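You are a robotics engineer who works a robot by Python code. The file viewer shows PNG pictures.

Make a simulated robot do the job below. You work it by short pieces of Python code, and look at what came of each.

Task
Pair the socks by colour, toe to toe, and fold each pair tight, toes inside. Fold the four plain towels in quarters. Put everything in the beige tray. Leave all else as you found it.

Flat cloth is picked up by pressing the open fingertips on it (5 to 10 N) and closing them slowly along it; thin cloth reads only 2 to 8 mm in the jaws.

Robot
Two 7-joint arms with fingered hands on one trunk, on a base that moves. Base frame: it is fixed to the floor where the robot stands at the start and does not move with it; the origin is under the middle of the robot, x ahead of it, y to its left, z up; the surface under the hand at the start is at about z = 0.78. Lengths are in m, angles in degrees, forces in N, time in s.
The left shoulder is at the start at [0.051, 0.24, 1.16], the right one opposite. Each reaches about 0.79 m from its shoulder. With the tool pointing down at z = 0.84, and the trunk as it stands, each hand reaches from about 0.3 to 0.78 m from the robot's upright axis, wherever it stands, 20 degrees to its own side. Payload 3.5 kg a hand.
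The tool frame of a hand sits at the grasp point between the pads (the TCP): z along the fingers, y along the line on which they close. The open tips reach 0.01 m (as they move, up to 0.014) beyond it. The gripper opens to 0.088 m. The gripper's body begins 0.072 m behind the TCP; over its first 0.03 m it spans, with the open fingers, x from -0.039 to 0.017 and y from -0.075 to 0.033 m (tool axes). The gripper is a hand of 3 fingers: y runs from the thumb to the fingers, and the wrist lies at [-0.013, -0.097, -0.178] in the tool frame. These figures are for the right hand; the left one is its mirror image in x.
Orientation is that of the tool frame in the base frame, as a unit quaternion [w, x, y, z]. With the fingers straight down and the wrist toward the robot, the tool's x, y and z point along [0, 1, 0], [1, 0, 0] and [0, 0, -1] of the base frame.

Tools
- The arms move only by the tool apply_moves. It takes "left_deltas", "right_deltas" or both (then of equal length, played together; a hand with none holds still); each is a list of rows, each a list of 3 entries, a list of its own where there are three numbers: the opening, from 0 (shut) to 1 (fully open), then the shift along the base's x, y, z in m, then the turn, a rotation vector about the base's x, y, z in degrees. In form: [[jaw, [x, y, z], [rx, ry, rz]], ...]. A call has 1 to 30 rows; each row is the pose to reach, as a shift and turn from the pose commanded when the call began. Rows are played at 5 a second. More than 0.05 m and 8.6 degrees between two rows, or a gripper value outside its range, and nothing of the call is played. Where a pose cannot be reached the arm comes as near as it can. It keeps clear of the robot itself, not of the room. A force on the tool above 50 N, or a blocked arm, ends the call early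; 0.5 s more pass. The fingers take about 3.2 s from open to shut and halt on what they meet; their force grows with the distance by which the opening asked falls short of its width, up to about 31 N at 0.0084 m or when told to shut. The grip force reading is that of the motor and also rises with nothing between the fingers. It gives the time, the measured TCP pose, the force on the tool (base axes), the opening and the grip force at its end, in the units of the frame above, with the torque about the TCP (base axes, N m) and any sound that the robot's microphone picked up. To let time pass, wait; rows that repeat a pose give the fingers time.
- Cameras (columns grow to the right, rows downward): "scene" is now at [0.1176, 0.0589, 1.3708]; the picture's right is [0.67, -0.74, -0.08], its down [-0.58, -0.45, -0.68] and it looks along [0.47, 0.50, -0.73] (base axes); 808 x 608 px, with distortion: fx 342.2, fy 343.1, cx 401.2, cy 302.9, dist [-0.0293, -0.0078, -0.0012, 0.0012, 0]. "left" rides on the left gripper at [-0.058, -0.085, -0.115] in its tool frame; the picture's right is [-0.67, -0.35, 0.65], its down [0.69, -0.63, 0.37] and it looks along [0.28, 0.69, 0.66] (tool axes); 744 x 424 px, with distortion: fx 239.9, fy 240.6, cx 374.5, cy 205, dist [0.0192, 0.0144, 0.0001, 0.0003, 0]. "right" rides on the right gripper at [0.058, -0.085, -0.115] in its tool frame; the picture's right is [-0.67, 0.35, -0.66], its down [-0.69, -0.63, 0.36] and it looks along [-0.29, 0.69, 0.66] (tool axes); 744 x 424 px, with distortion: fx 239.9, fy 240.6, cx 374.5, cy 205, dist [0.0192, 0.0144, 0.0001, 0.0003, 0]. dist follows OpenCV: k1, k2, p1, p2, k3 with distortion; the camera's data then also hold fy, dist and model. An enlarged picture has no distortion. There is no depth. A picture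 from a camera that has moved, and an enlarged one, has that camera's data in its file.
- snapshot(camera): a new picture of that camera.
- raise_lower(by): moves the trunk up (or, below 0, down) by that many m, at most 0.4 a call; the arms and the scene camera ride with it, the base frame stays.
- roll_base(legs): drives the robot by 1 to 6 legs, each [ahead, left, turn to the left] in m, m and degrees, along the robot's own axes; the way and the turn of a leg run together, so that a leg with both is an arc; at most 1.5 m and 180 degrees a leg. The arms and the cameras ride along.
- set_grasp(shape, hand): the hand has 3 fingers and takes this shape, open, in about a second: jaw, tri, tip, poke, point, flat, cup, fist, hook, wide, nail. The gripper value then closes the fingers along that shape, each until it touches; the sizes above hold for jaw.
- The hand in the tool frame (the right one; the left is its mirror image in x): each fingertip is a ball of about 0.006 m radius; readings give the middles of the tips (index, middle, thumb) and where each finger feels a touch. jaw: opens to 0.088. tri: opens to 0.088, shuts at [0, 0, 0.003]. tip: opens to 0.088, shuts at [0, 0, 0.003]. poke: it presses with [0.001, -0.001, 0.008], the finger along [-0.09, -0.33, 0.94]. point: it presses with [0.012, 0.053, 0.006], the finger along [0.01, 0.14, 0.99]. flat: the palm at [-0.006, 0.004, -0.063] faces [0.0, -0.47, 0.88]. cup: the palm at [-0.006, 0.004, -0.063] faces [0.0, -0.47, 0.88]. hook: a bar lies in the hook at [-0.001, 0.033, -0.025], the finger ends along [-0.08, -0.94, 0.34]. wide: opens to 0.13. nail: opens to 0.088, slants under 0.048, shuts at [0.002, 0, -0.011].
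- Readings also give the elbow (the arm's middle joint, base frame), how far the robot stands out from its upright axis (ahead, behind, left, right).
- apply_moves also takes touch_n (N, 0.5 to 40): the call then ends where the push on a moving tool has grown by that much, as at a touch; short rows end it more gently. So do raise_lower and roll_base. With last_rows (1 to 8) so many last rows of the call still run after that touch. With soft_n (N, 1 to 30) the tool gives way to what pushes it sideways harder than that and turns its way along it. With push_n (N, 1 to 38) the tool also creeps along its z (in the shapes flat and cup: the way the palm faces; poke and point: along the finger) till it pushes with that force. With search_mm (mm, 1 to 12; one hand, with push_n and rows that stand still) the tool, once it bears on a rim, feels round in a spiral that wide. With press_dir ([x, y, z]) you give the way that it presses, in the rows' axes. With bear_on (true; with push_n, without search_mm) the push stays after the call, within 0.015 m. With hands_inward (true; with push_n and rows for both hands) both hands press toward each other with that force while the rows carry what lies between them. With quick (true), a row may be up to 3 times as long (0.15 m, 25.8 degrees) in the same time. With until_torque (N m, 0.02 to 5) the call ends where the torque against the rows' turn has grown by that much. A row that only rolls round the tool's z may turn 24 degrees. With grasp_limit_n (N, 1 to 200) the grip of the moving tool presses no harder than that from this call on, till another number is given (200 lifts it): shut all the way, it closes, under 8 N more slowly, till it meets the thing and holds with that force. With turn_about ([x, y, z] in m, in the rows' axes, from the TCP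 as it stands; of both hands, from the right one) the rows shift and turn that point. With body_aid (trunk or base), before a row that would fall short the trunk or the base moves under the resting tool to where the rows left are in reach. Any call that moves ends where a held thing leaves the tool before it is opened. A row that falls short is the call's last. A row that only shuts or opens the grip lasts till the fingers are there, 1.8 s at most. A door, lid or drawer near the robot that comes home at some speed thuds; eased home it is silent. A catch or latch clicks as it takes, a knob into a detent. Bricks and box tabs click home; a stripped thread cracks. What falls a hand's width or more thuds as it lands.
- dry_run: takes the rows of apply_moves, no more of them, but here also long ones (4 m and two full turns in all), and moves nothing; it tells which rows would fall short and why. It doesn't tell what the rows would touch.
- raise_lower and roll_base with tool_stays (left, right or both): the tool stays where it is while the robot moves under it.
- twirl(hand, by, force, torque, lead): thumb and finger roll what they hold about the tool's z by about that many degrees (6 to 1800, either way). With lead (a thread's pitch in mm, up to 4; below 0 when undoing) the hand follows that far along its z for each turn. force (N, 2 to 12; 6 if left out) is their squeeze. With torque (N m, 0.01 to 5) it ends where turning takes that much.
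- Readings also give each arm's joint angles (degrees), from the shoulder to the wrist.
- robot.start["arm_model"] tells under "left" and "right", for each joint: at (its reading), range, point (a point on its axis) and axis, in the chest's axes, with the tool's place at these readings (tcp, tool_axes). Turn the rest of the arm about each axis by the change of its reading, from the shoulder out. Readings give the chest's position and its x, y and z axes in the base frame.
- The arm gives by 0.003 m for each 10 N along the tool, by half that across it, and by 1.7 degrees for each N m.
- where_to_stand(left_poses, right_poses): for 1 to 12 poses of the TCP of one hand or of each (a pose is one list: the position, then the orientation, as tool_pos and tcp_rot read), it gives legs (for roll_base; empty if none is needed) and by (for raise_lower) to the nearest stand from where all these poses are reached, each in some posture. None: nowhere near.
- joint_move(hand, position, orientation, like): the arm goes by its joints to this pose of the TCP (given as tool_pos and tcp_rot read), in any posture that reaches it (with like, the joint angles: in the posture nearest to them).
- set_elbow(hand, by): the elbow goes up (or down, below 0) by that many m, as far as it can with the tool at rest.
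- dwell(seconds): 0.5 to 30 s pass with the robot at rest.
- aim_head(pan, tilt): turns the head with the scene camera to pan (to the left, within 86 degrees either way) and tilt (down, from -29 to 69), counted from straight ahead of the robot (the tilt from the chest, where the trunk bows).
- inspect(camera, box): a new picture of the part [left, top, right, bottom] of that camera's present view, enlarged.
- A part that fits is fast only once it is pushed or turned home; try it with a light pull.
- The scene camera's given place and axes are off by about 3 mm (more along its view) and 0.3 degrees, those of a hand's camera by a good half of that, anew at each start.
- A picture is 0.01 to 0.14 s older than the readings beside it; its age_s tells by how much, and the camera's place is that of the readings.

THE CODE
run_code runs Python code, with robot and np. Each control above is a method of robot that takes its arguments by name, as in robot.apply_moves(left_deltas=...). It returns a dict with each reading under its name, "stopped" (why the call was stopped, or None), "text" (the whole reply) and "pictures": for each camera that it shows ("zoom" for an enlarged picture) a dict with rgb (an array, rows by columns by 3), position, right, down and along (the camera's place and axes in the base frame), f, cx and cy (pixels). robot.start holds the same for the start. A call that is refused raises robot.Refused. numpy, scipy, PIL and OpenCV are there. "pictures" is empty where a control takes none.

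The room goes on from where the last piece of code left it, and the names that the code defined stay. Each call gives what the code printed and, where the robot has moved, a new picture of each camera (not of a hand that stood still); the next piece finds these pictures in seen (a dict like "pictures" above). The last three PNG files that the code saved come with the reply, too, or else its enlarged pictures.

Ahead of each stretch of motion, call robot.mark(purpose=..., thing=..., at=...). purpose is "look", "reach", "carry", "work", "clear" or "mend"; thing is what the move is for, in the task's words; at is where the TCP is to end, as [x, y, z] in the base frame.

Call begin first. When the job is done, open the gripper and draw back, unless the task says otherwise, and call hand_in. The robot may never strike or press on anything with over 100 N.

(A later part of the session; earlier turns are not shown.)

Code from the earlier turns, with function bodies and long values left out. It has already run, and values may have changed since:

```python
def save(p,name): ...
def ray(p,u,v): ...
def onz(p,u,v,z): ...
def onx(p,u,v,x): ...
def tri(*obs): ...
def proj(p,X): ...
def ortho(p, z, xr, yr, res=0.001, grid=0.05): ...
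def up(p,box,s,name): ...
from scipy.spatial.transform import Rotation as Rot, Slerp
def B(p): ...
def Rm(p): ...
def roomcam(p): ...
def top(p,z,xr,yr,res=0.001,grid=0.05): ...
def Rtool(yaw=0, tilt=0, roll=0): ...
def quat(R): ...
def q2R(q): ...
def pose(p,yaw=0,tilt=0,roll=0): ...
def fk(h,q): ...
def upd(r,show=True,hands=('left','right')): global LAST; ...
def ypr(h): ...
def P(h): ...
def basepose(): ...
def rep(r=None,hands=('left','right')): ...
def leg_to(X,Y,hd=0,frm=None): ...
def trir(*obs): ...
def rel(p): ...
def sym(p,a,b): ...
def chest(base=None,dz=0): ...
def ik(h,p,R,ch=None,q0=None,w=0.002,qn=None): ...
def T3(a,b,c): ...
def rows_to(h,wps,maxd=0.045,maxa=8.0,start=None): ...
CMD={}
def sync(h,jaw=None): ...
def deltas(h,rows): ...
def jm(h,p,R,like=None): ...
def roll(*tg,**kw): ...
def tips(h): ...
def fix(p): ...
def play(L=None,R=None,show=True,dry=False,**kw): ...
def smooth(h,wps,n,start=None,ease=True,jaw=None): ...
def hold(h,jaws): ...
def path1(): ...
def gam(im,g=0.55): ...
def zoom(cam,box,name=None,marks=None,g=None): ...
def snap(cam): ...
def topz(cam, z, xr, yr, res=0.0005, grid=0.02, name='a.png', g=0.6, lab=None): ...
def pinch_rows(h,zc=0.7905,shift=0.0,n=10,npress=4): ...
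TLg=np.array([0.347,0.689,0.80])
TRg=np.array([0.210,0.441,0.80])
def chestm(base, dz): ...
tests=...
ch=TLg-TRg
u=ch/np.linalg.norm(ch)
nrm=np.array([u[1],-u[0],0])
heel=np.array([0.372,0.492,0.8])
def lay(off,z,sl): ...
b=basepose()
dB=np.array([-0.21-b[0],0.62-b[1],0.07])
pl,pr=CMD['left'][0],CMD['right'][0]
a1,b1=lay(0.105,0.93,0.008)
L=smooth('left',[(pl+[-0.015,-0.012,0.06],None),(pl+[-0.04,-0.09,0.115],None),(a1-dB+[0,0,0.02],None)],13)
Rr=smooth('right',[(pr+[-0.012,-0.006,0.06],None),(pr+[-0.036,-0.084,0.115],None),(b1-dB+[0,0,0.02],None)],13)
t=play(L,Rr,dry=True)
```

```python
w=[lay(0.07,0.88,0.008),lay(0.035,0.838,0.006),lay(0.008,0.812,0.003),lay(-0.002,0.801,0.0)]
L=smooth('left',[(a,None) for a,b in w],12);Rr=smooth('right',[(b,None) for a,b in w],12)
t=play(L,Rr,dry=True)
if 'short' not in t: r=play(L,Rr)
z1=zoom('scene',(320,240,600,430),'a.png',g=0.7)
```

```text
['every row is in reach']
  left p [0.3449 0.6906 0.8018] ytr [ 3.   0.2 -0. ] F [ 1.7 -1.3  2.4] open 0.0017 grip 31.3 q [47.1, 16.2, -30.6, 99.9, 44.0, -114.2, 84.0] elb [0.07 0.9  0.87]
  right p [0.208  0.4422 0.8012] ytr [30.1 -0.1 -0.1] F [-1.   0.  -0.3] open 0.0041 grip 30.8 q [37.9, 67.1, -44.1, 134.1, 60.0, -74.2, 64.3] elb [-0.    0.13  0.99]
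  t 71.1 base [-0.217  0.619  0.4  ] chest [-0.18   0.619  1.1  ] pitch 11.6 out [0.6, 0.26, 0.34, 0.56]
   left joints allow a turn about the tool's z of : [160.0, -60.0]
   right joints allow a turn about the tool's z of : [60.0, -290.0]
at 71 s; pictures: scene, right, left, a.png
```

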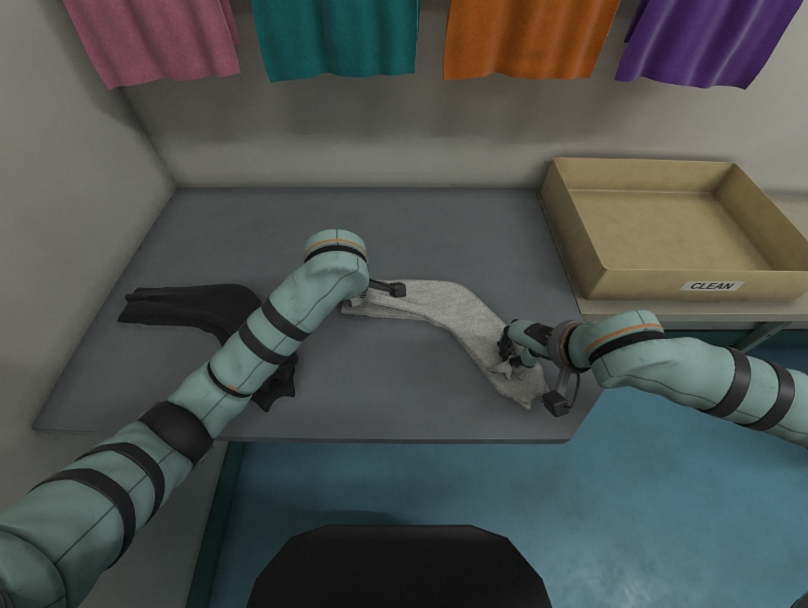

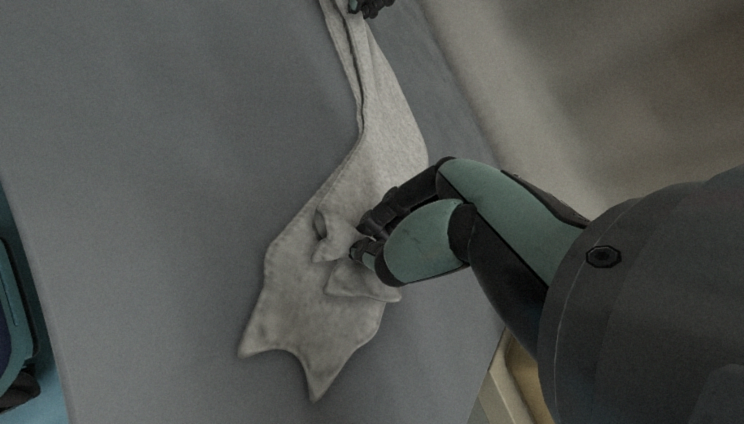

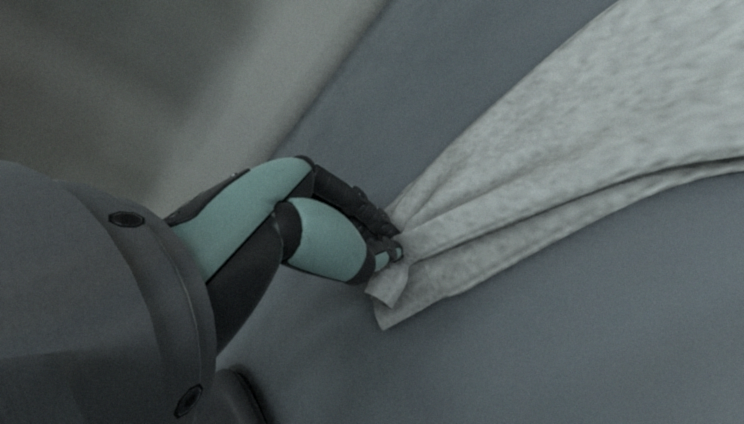

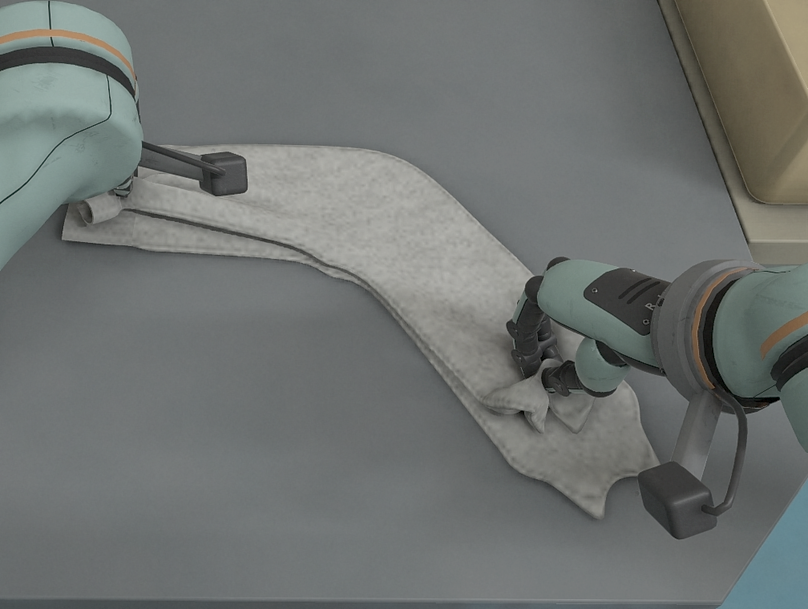

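```python
robot.mark(purpose='clear',thing='grey sock',at=list(B([0.17,0.418,0.83])))
pl,Rl,_=CMD['left'];pr,Rr_,_=CMD['right'];ty=Rr_[:,1]
pl2=np.array([0.347,0.690,0.7928]);pr2=np.array([pr[0],pr[1],0.7928])
J=0.52
L=[(0,pl2,Rl)]*2+[(j,pl2+[0,0.0002*i,0],Rl) for i,j in enumerate(np.linspace(0,J,10)[1:])]
Rr=[(0,pr2,Rr_)]*2+[(j,pr2-ty*0.023*j/J,Rr_) for j in np.linspace(0,J,10)[1:]]
L+=[L[-1]];Rr+=[Rr[-1]]
L+=smooth('left',[(pl2+[0,0,0.04],None),([0.34,0.90,0.91],Rtool(10))],9,start=(L[-1][1],Rl,J),jaw=0.6)
Rr+=smooth('right',[(Rr[-1][1]+[0,0,0.025],None),([0.175,0.42,0.83],None)],4,start=(Rr[-1][1],Rr_,J),jaw=0.6)
r=play(L,Rr)
z1=zoom('scene',(320,240,600,430),'a.png',g=0.7)
zb=topz('right',0.788,(0.11,0.30),(0.36,0.54),res=0.0003,name='b.png',g=0.7)
za=topz('scene',0.788,(0.10,0.44),(0.34,0.79),res=0.0005,name='c.png',g=0.7)
```

```text
left p [0.3404 0.9002 0.91  ] ytr [ 9.8  0.1 -0.2] F [-0.2 -1.3  2. ] open 0.0505 grip 0.1 q [42.9, 29.2, 2.0, 113.1, 70.3, -136.5, 76.9] elb [0.05 0.98 0.89]
  right p [0.1744 0.4194 0.83  ] ytr [30.1 -0.1 -0.1] F [-1.5  0.1 -1.2] open 0.0522 grip 0.0 q [33.9, 77.5, -39.3, 142.8, 62.9, -71.4, 66.5] elb [-0.03  0.1   1.03]
  t 76.4 base [-0.217  0.619  0.4  ] chest [-0.18   0.619  1.1  ] pitch 11.6 out [0.61, 0.26, 0.42, 0.58]
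   left joints allow a turn about the tool's z of : [130.0, -120.0]
   right joints allow a turn about the tool's z of : [10.0, -290.0]
at 76 s; pictures: scene, right, left, a.png, b.png, c.png
```

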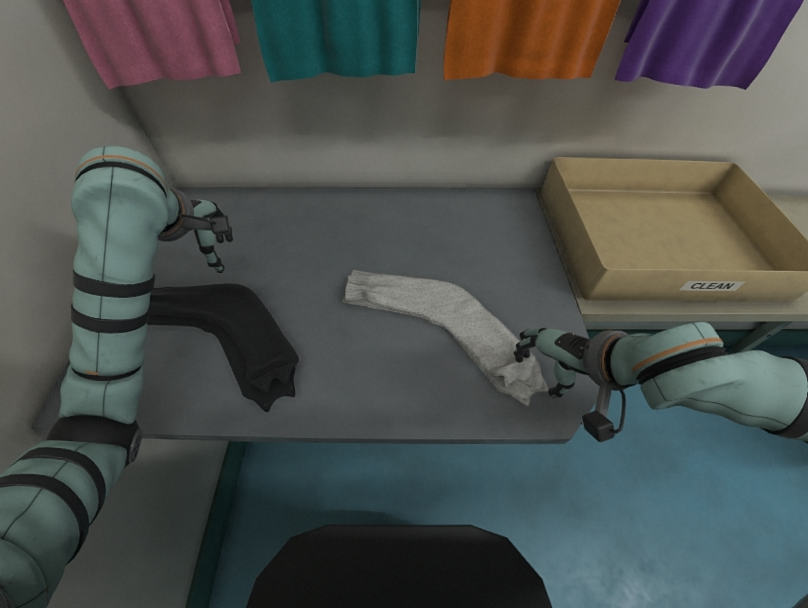

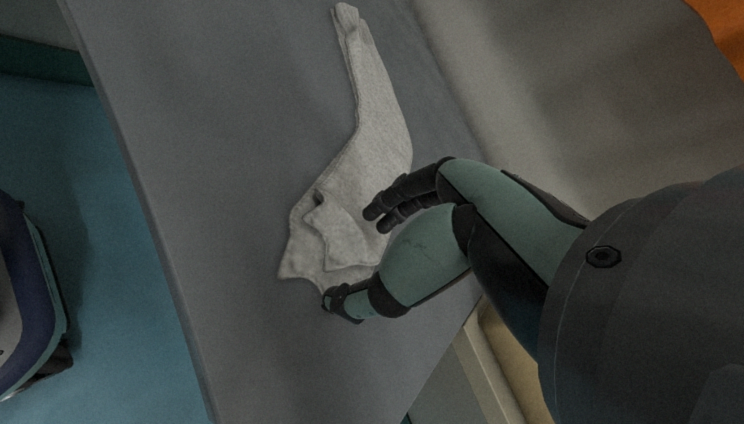

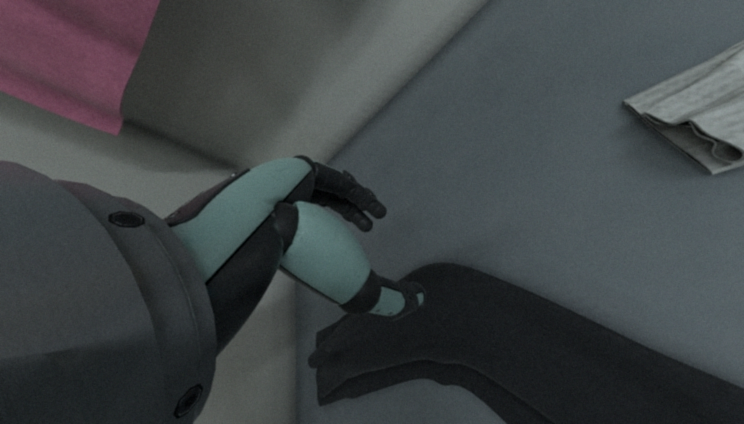

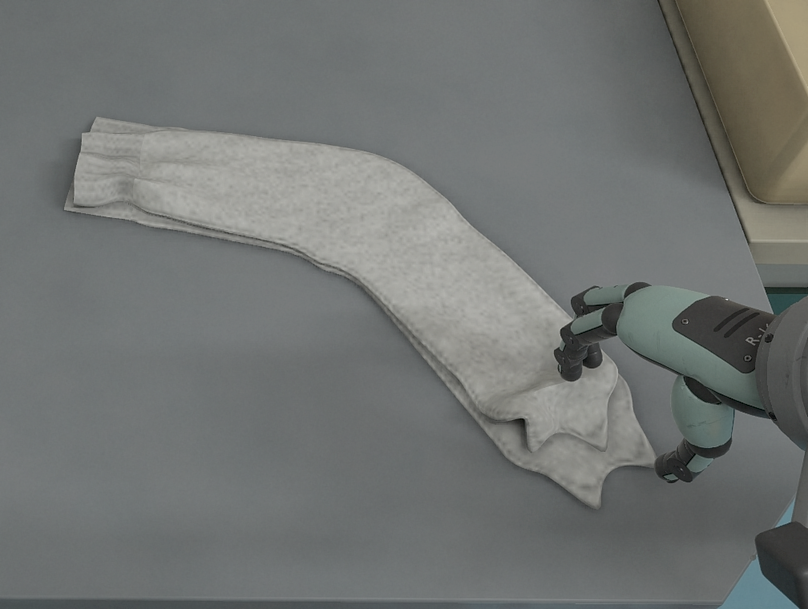

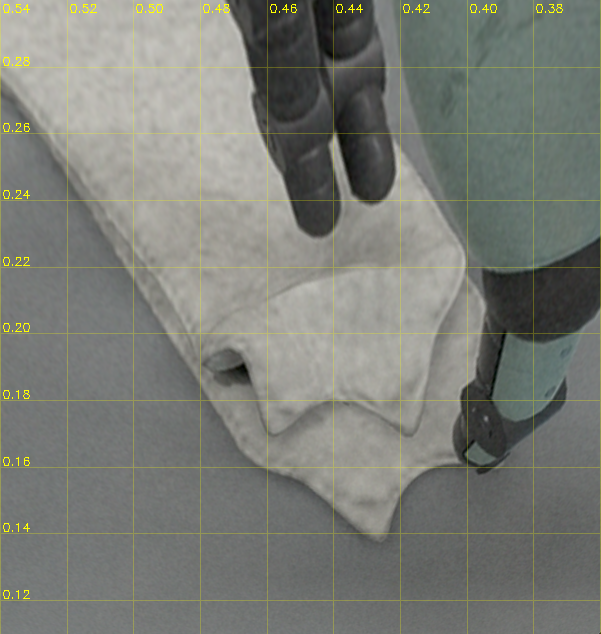

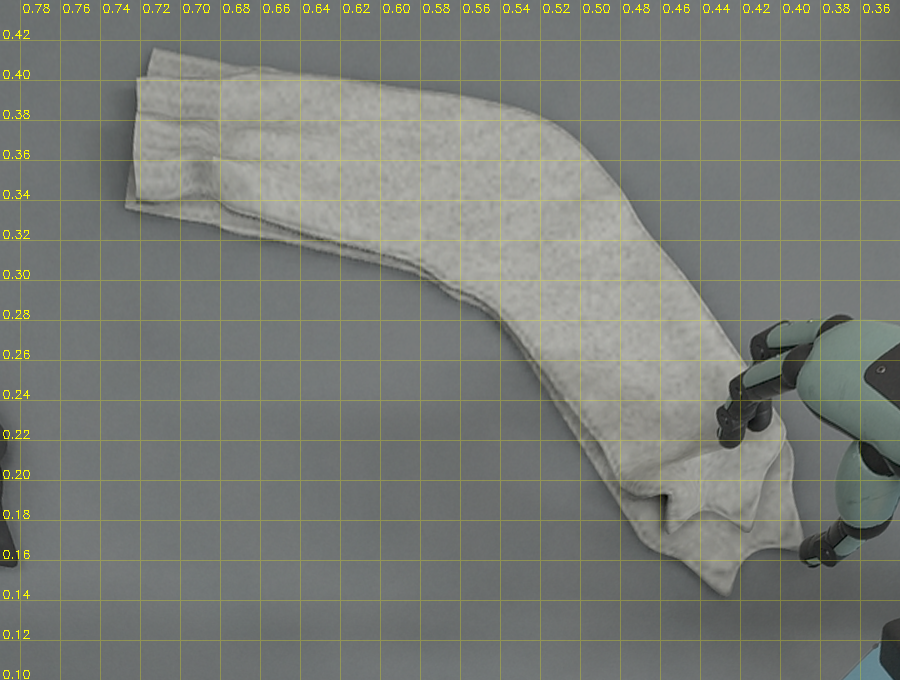

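```python
G=np.array([0.195,0.4345,0.798])
robot.mark(purpose='reach',thing='toes of the grey pair',at=list(B(G)))
Rr=smooth('right',[(G+[0,0,0.02],Rtool(34,1.5)),(G,None)],4,jaw=0.66)
r=play(None,Rr,show=False)
r=play(None,pinch_rows('right',zc=0.792,shift=0.024,n=13),push_n=8)
z1=zoom('right',(240,120,480,340),'a.png',g=0.7)
```

```text
right p [0.2145 0.4479 0.7914] ytr [34.   1.6 -0. ] F [-2.9 -1.1  7.5] open 0.0067 grip 30.4 q [36.8, 66.1, -44.4, 131.3, 58.3, -68.3, 56.8] elb [-0.01  0.13  0.98]
  t 81.9 base [-0.217  0.619  0.4  ] chest [-0.181  0.62   1.1  ] pitch 11.5 out [0.61, 0.26, 0.42, 0.56]
   left_mean force : [0.92, -0.24, 1.52]
   right_mean force : [-3.0, -0.68, 8.28]
   right joints allow a turn about the tool's z of : [70.0, -280.0]
at 82 s; pictures: scene, right, a.png
```

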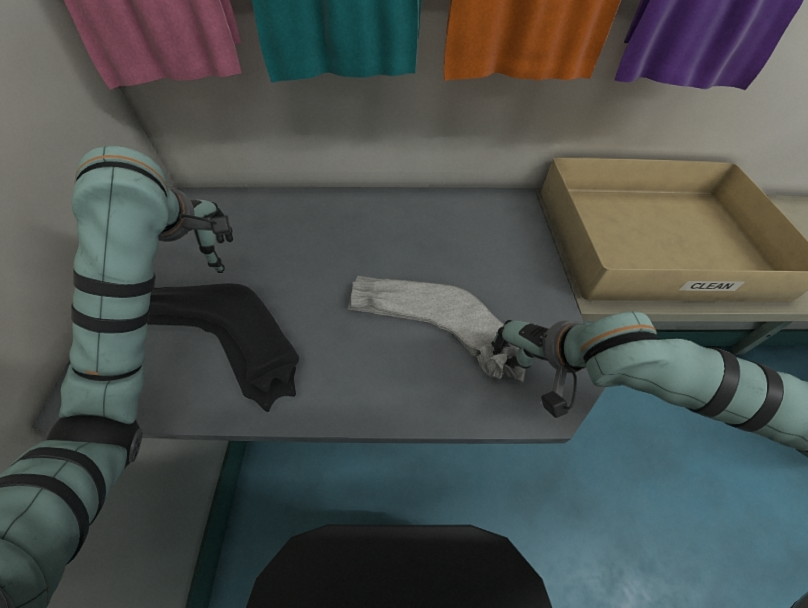

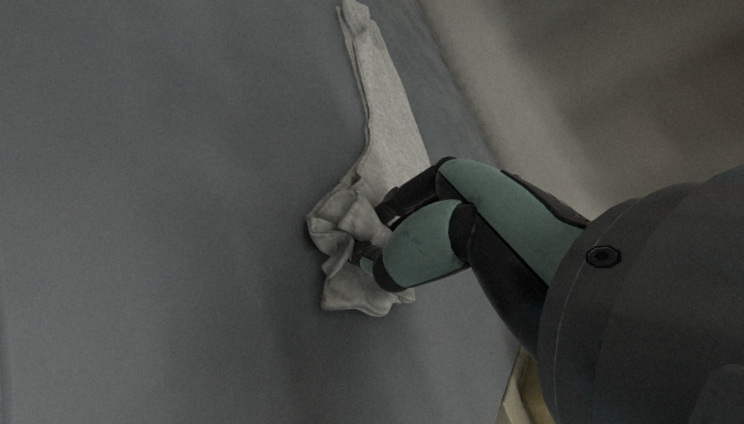

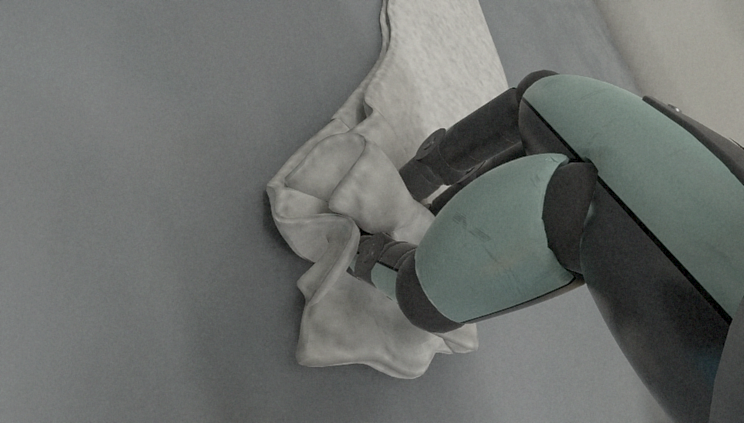

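```python
za=topz('scene',0.788,(0.10,0.44),(0.34,0.79),res=0.0005,name='a.png',g=0.7)
A=CMD['right'][0].copy();Bp=np.array([0.348,0.648,0.812])
robot.mark(purpose='work',thing='grey pair: fold toes over',at=list(B(Bp)))
def arc(A,Bp,H,y0,y1,n,t0=0,t1=0):
    out=[]
    for i in range(1,n+1):
        a=np.pi*i/n;s=(1-np.cos(a))/2
        out.append((0,A+(Bp-A)*s+[0,0,H*np.sin(a)],Rtool(y0+(y1-y0)*(0.5*s+0.5*i/n),t0+(t1-t0)*s)))
    return out
F1=arc(A,Bp,0.085,34,84,16,1.5,0)
t=play(None,F1,dry=True)
r=play(None,F1[:7])
z1=zoom('scene',(320,200,600,400),'b.png',g=0.7)
```

```text
['every row is in reach']
  right p [0.2679 0.5284 0.8801] ytr [55.2  0.7 -0.2] F [-0.3 -0.2 -0.7] open 0.0052 grip 31.1 q [62.6, 57.4, -48.1, 118.9, 87.7, -74.1, 36.0] elb [0.09 0.19 1.02]
  t 84.2 base [-0.217  0.619  0.4  ] chest [-0.179  0.62   1.1  ] pitch 11.6 out [0.61, 0.26, 0.43, 0.5]
   right joints allow a turn about the tool's z of : [80.0, -110.0]
at 85 s; pictures: scene, right, a.png, b.png
```

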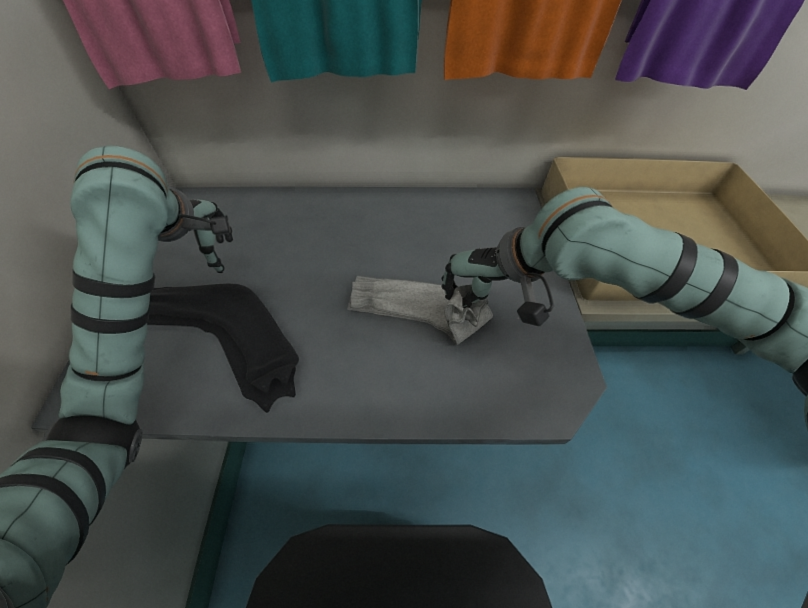

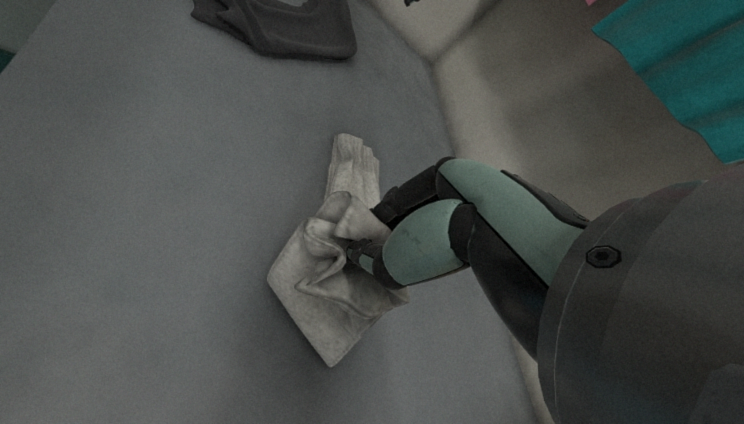

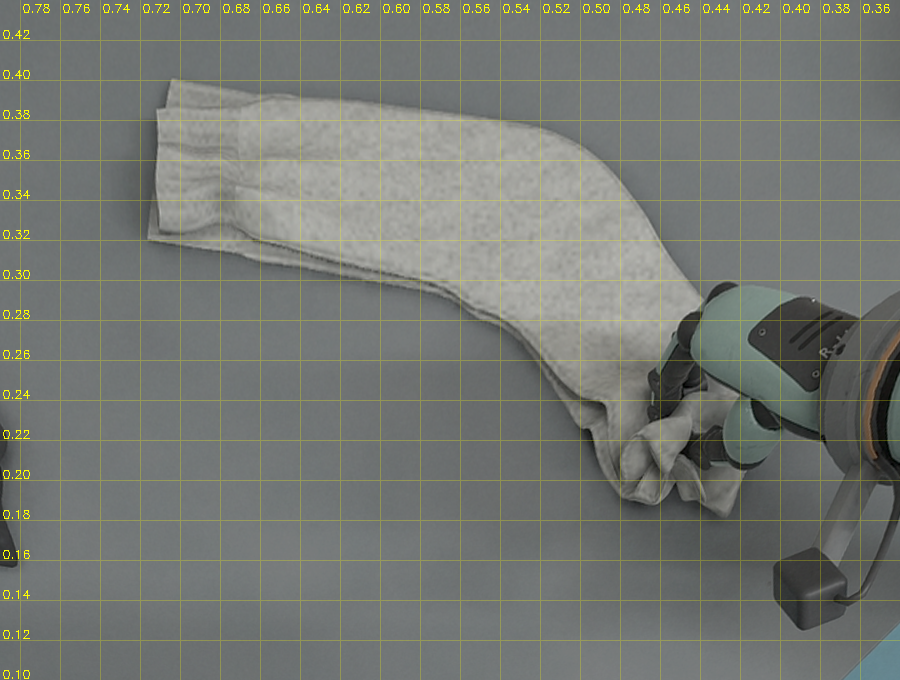

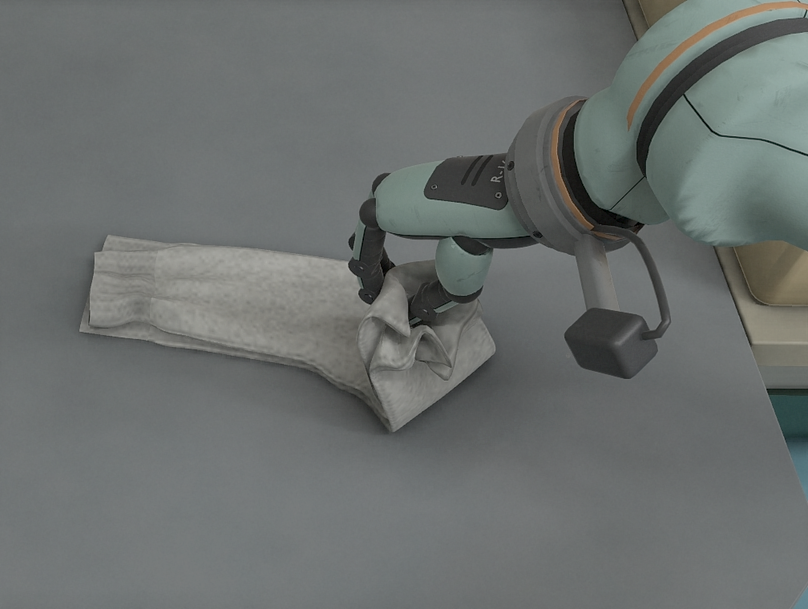

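```python
r=play(None,F1[7:])
z1=zoom('scene',(320,200,600,400),'b.png',g=0.7)
zb=topz('right',0.79,(0.24,0.44),(0.48,0.74),res=0.0003,name='c.png',g=0.7)
```

```text
right p [0.3481 0.6476 0.8091] ytr [84.1 -0.3 -0.1] F [-1.   1.2  0.1] open 0.0049 grip 31.2 q [72.1, 26.0, -52.1, 71.6, 102.9, -75.0, -15.0] elb [0.15 0.34 0.98]
  t 87.5 base [-0.217  0.619  0.4  ] chest [-0.179  0.621  1.1  ] pitch 11.6 out [0.62, 0.26, 0.43, 0.36]
   right joints allow a turn about the tool's z of : [150.0, -40.0]
at 88 s; pictures: scene, right, b.png, c.png
```

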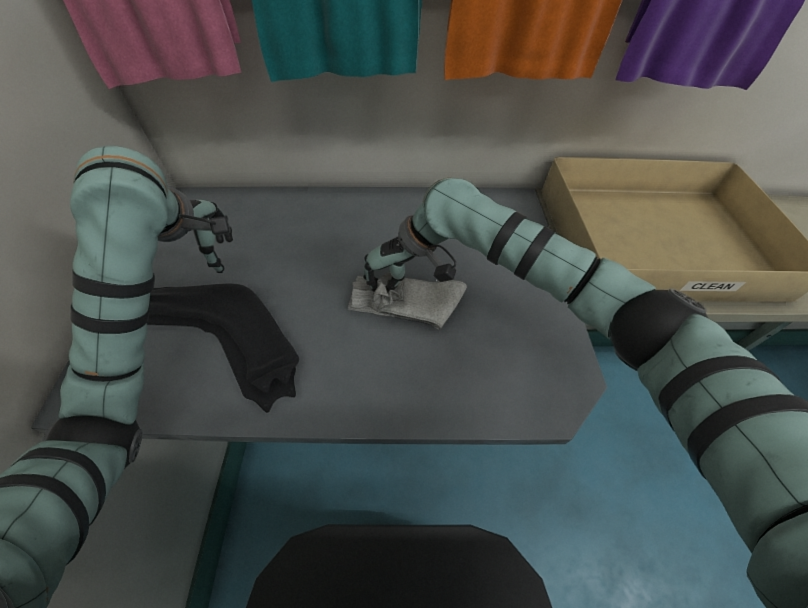

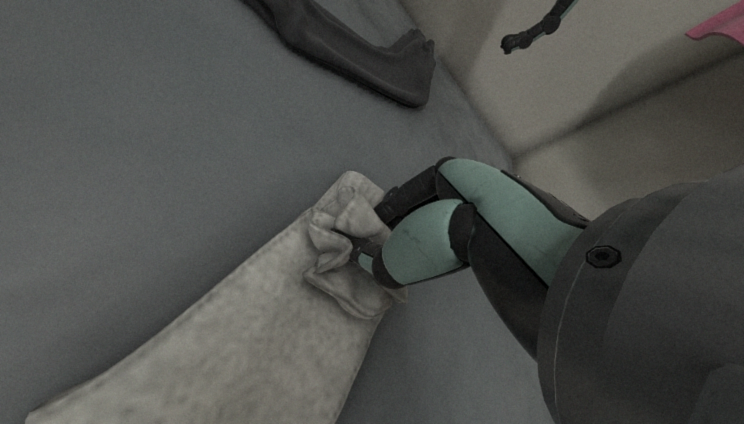

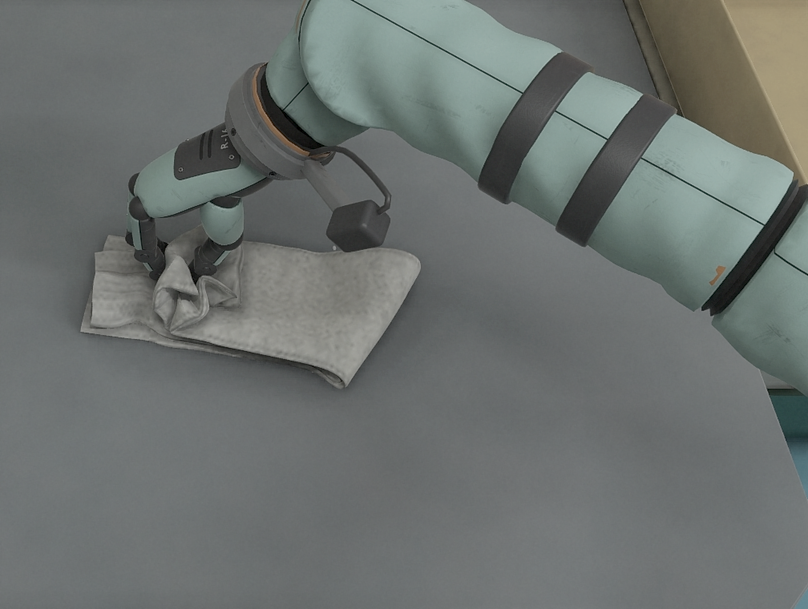

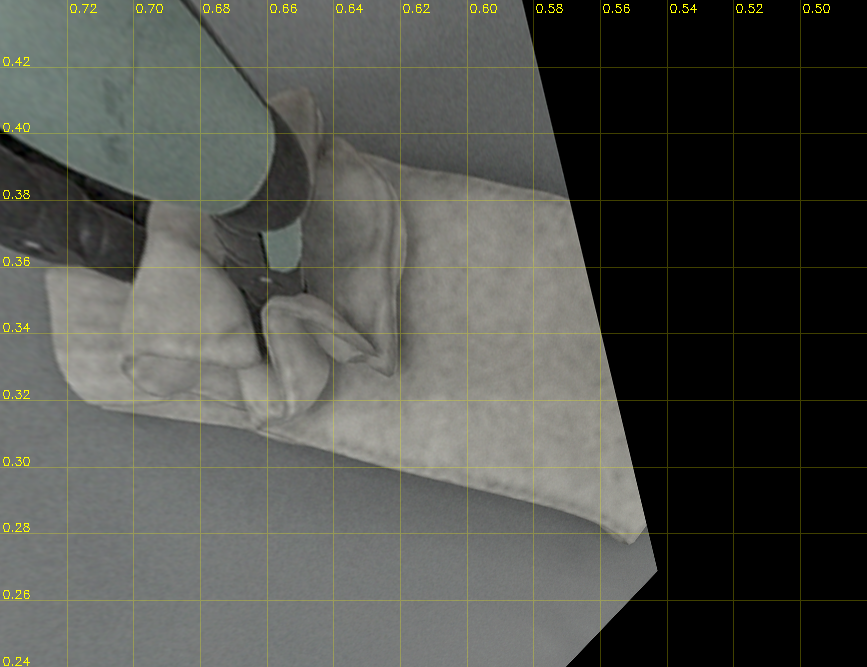

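```python
robot.mark(purpose='clear',thing='toes of the grey pair',at=list(B([0.335,0.56,0.85])))
p,R,_=CMD['right'];p2=np.array([p[0],p[1],0.803])
Rr=[(0.0,p2,R),(0.15,p2,R),(0.3,p2,R),(0.42,p2,R)]
Rr+=smooth('right',[(p2+[0,0,0.045],None),([0.335,0.55,0.845],Rtool(72))],7,start=(p2,R,0.42),jaw=0.5)
r=play(None,Rr)
za=topz('scene',0.79,(0.24,0.44),(0.46,0.76),res=0.0003,name='a.png',g=0.7)
zb=zoom('right',(200,100,520,400),'b.png',g=0.7)
zc=zoom('left',(560,40,744,220),'c.png',g=0.7)
```

```text
right p [0.3351 0.5493 0.8421] ytr [72.2  0.1 -0.1] F [-1.1 -0.4 -0.3] open 0.0435 grip 0.0 q [65.8, 44.7, -48.6, 92.1, 101.7, -73.9, -0.8] elb [0.12 0.24 0.99]
  t 91.5 base [-0.217  0.619  0.4  ] chest [-0.179  0.62   1.1  ] pitch 11.6 out [0.61, 0.26, 0.43, 0.45]
   right joints allow a turn about the tool's z of : [110.0, -120.0]
at 91 s; pictures: scene, right, a.png, b.png, c.png
```

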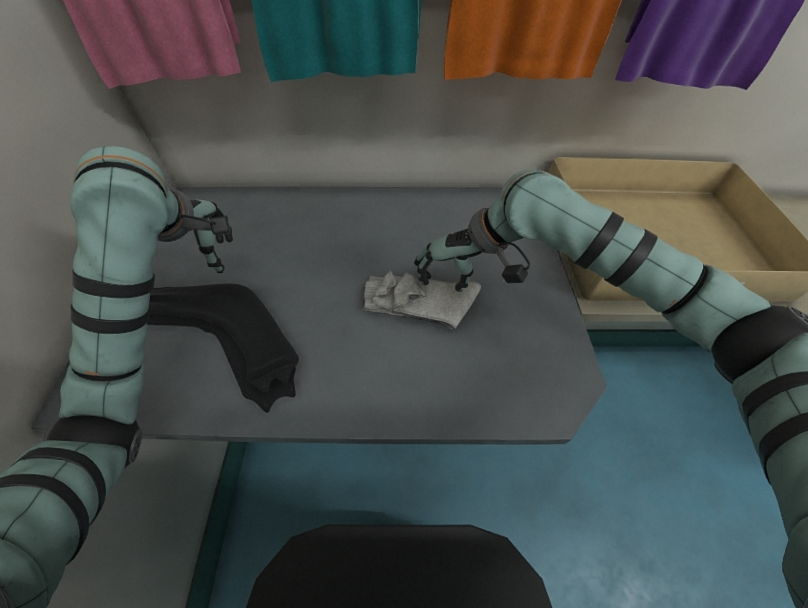

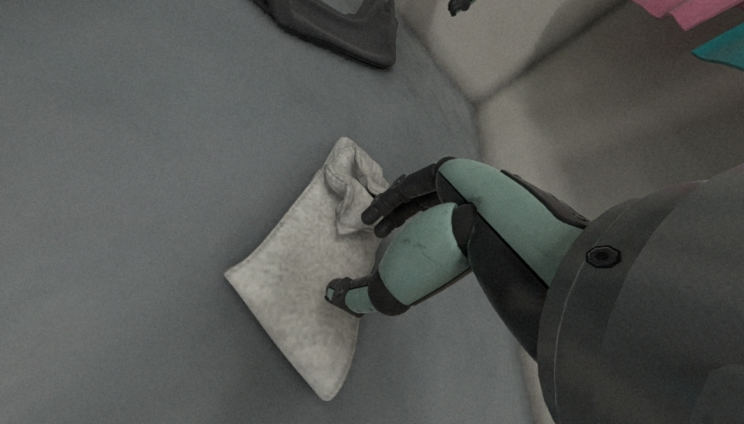

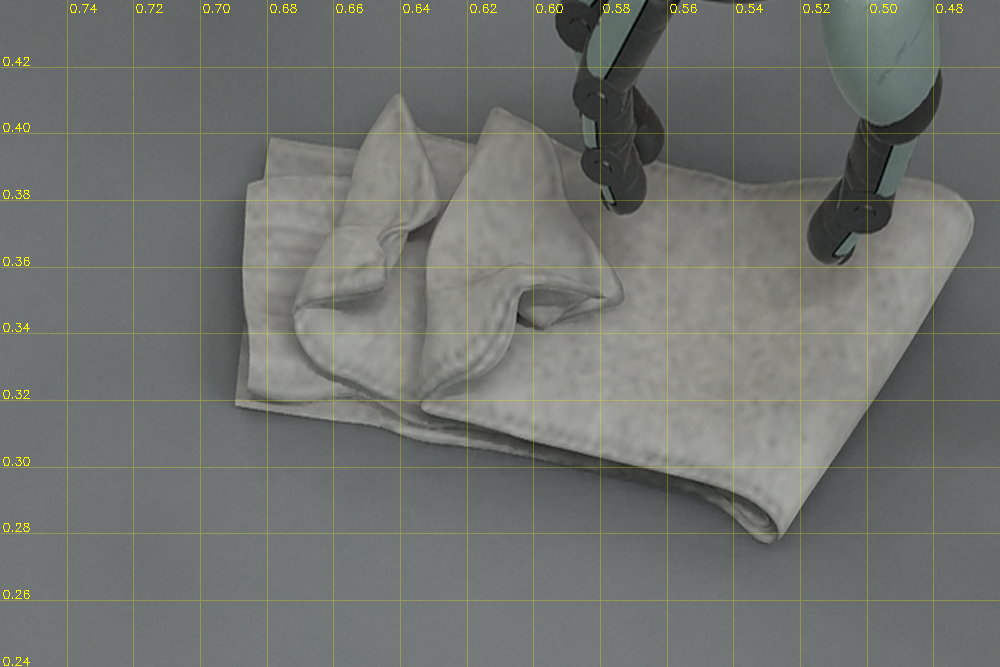

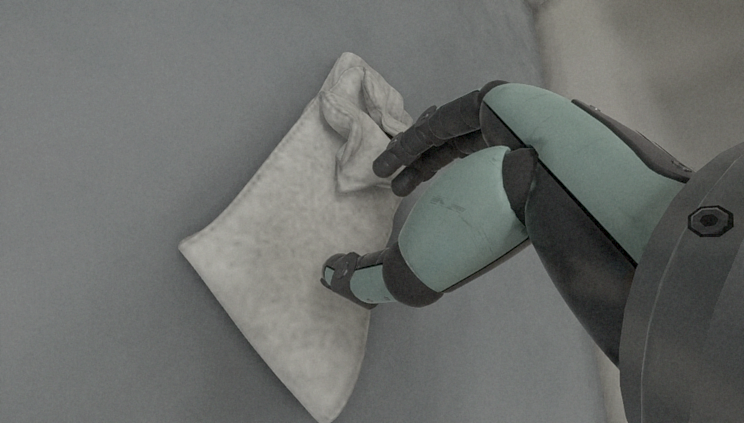

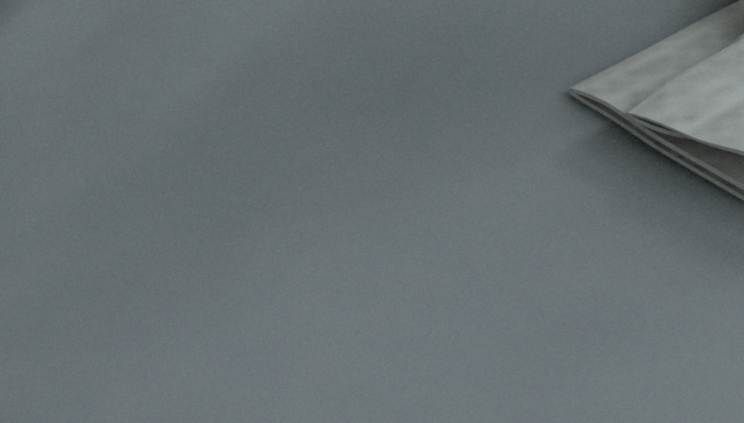

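```python
G=np.array([0.347,0.611,0.801])
robot.mark(purpose='mend',thing='toes of the grey pair',at=list(B(G)))
Rg=Rtool(86,1.5)
Rr=smooth('right',[(G+[0,-0.004,0.036],Rg)],6,jaw=1.0)
Rr+=[(1.0,G+[0,0,0.018],Rg),(1.0,G+[0,0,0.005],Rg),(1.0,G,Rg)]
ty=Rg[:,1]*[1,1,0]
for i in range(1,12): Rr.append((1-0.7*i/11,G+ty*0.028*i/11,Rg))
Rr+=[Rr[-1]]
r=play(None,Rr)
zb=zoom('right',(200,100,520,400),'b.png',g=0.7)
z1=zoom('scene',(340,230,500,350),'a.png',g=0.7)
```

```text
right p [0.3485 0.6383 0.798 ] ytr [86.   1.1  0.1] F [-0.7 -0.7  2. ] open 0.0441 grip 6.5 q [70.2, 26.3, -50.8, 70.3, 104.7, -74.9, -20.5] elb [0.15 0.33 0.97]
  t 96.1 base [-0.217  0.619  0.4  ] chest [-0.18  0.62  1.1 ] pitch 11.6 out [0.62, 0.26, 0.43, 0.36]
   right joints allow a turn about the tool's z of : [160.0, -40.0]
at 98 s; pictures: scene, right, b.png, a.png
```

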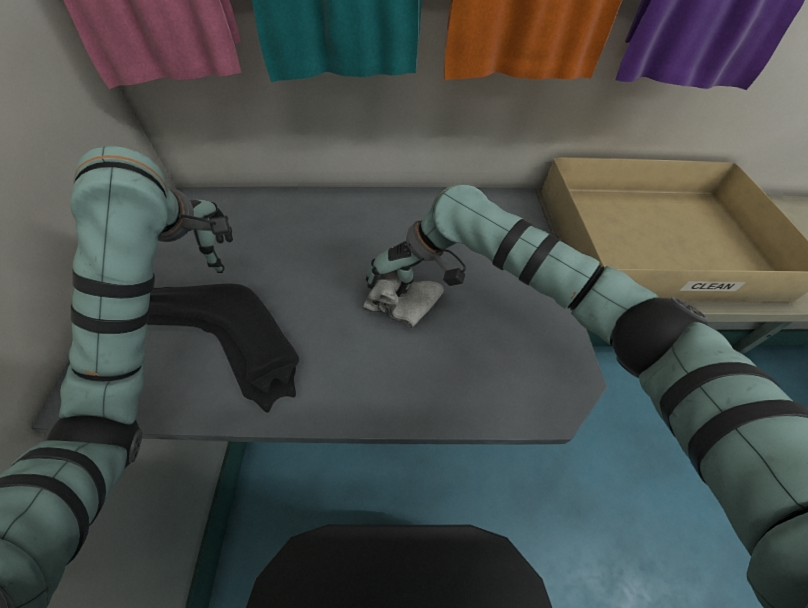

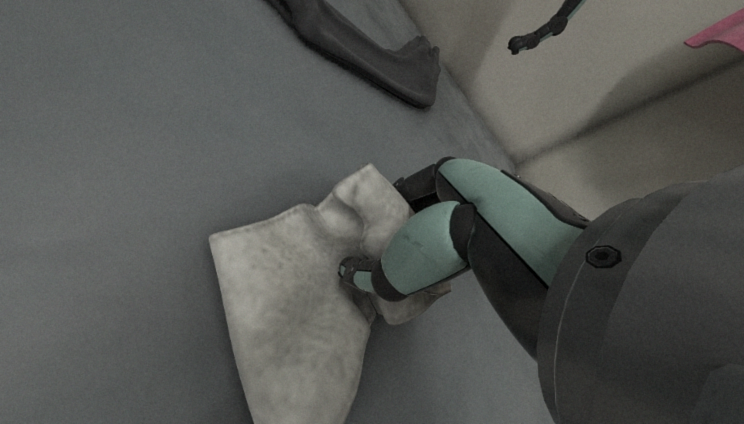

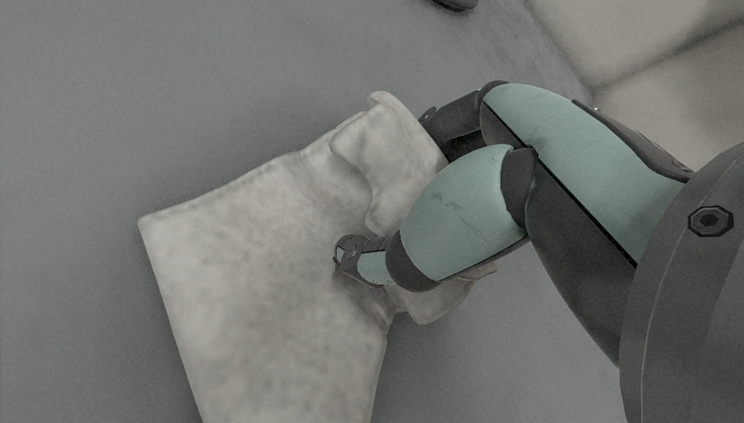

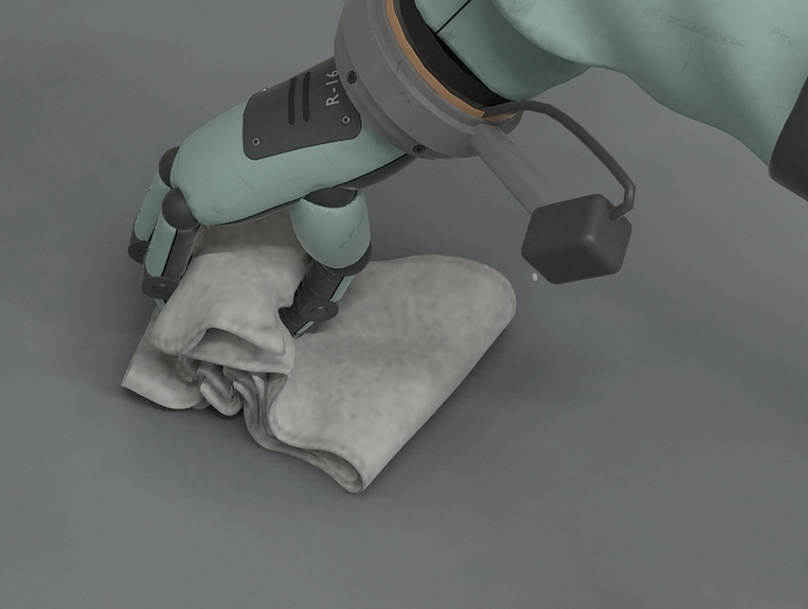

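```python
p,R,_=CMD['right']
Rr=[(0.5+0.5*i/9,p-ty*0.028*i/9,R) for i in range(0,10)]
Rr+=[Rr[-1]]*2
pe=Rr[-1][1]
Rr+=smooth('right',[(pe+[0,0,0.035],None),([0.33,0.53,0.85],Rtool(70))],7,start=(pe,R,1.0),jaw=0.55)
r=play(None,Rr)
za=topz('scene',0.79,(0.24,0.44),(0.46,0.76),res=0.0003,name='a.png',g=0.7)
zb=zoom('right',(200,100,520,400),'b.png',g=0.7)
z1=zoom('scene',(340,230,500,350),'c.png',g=0.7)
```

```text
right p [0.3297 0.5293 0.8469] ytr [70.  -0.3 -0.2] F [-0.6  1.1 -0.7] open 0.0481 grip 0.0 q [64.5, 48.3, -47.8, 95.5, 101.7, -73.8, 1.7] elb [0.11 0.22 1.  ]
  t 103.5 base [-0.217  0.619  0.4  ] chest [-0.179  0.62   1.1  ] pitch 11.6 out [0.61, 0.26, 0.43, 0.47]
   right joints allow a turn about the tool's z of : [110.0, -100.0]
at 104 s; pictures: scene, right, a.png, b.png, c.png
```

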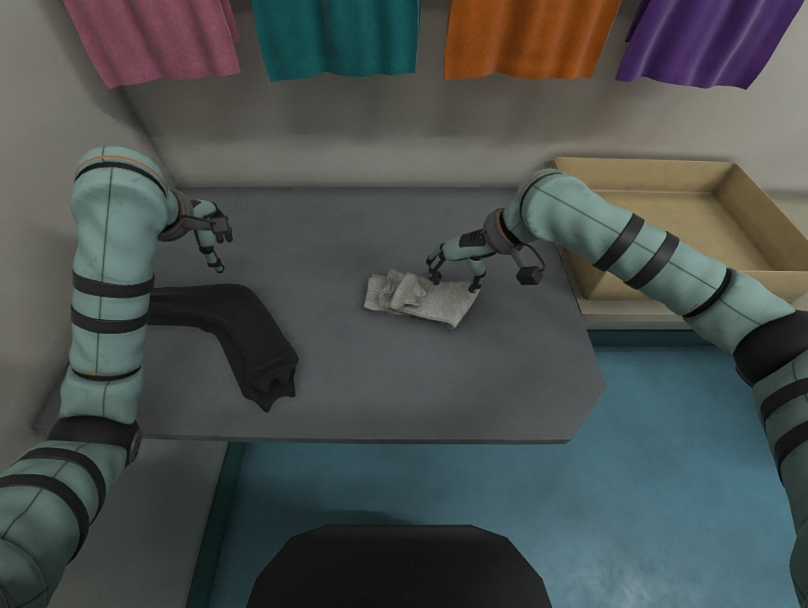

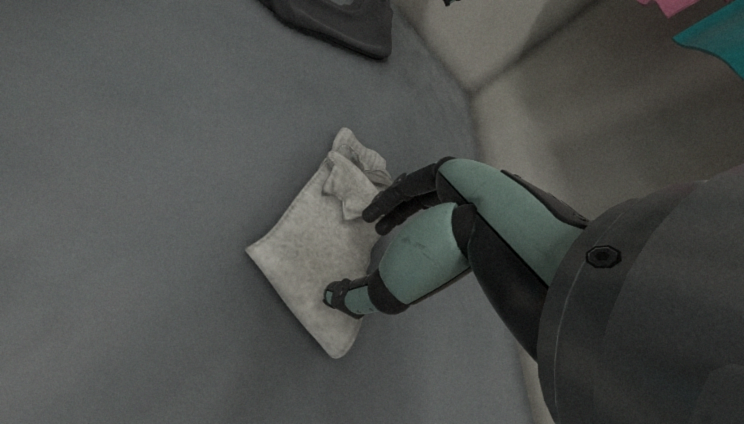

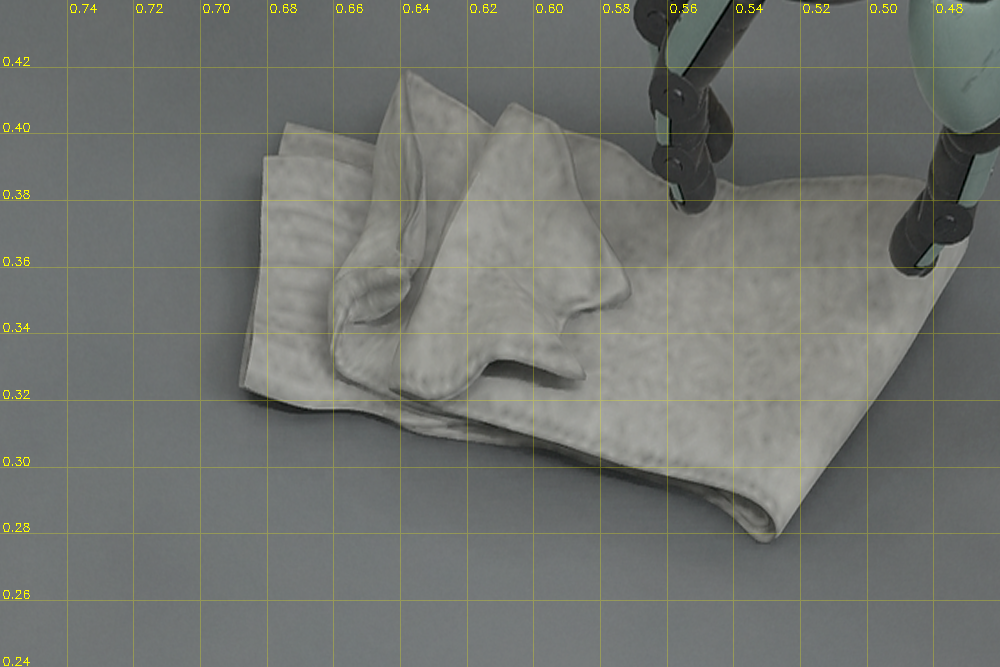

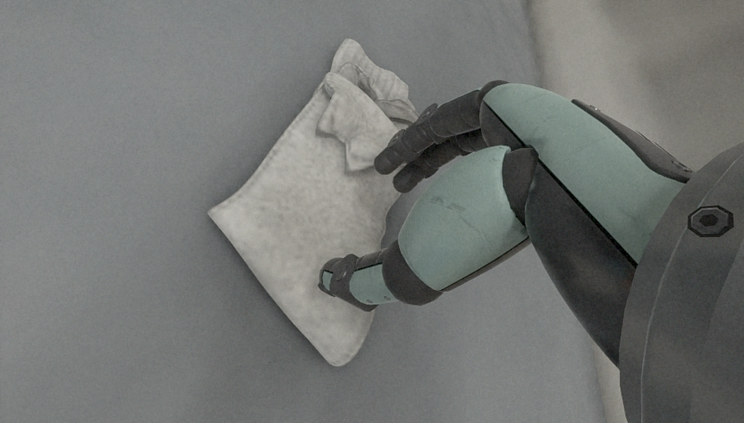

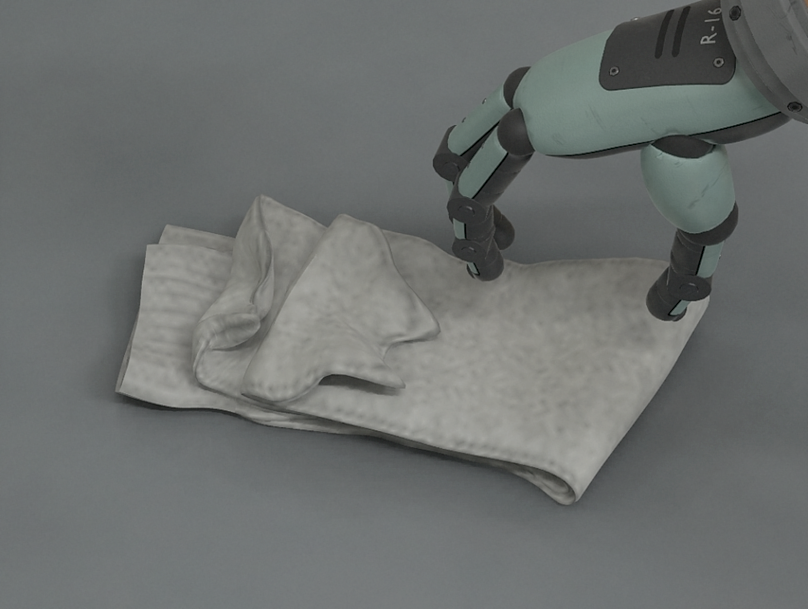

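```python
print('tip A',trir((z1,440,333),(zb,349,170)))
print('tip B',trir((z1,403,386),(zb,318,133)))
print('shoulder inner',trir((z1,243,392),(zb,330,73)))
print('heel inner',trir((z1,575,502),(zb,208,213)))
print('cuff near',trir((z1,116,392),(zb,343,40)))
zl=zoom('left',(540,0,744,200),'a.png',g=0.7)
zb2=zoom('right',(300,110,420,240),'b.png',g=0.7)
z2=zoom('scene',(355,255,445,325),'c.png',g=0.8)
```

```text
tip A (array([0.3385, 0.5721, 0.8048]), [0.0009, 0.0009])
tip B (array([0.3137, 0.5857, 0.8055]), [0.0018, 0.0018])
shoulder inner (array([0.3145, 0.6413, 0.7987]), [0.0028, 0.0028])
heel inner (array([0.2777, 0.5266, 0.789 ]), [0.0013, 0.0013])
cuff near (array([0.3196, 0.687 , 0.7918]), [0.0024, 0.0024])
at 104 s; pictures: a.png, b.png, c.png
```

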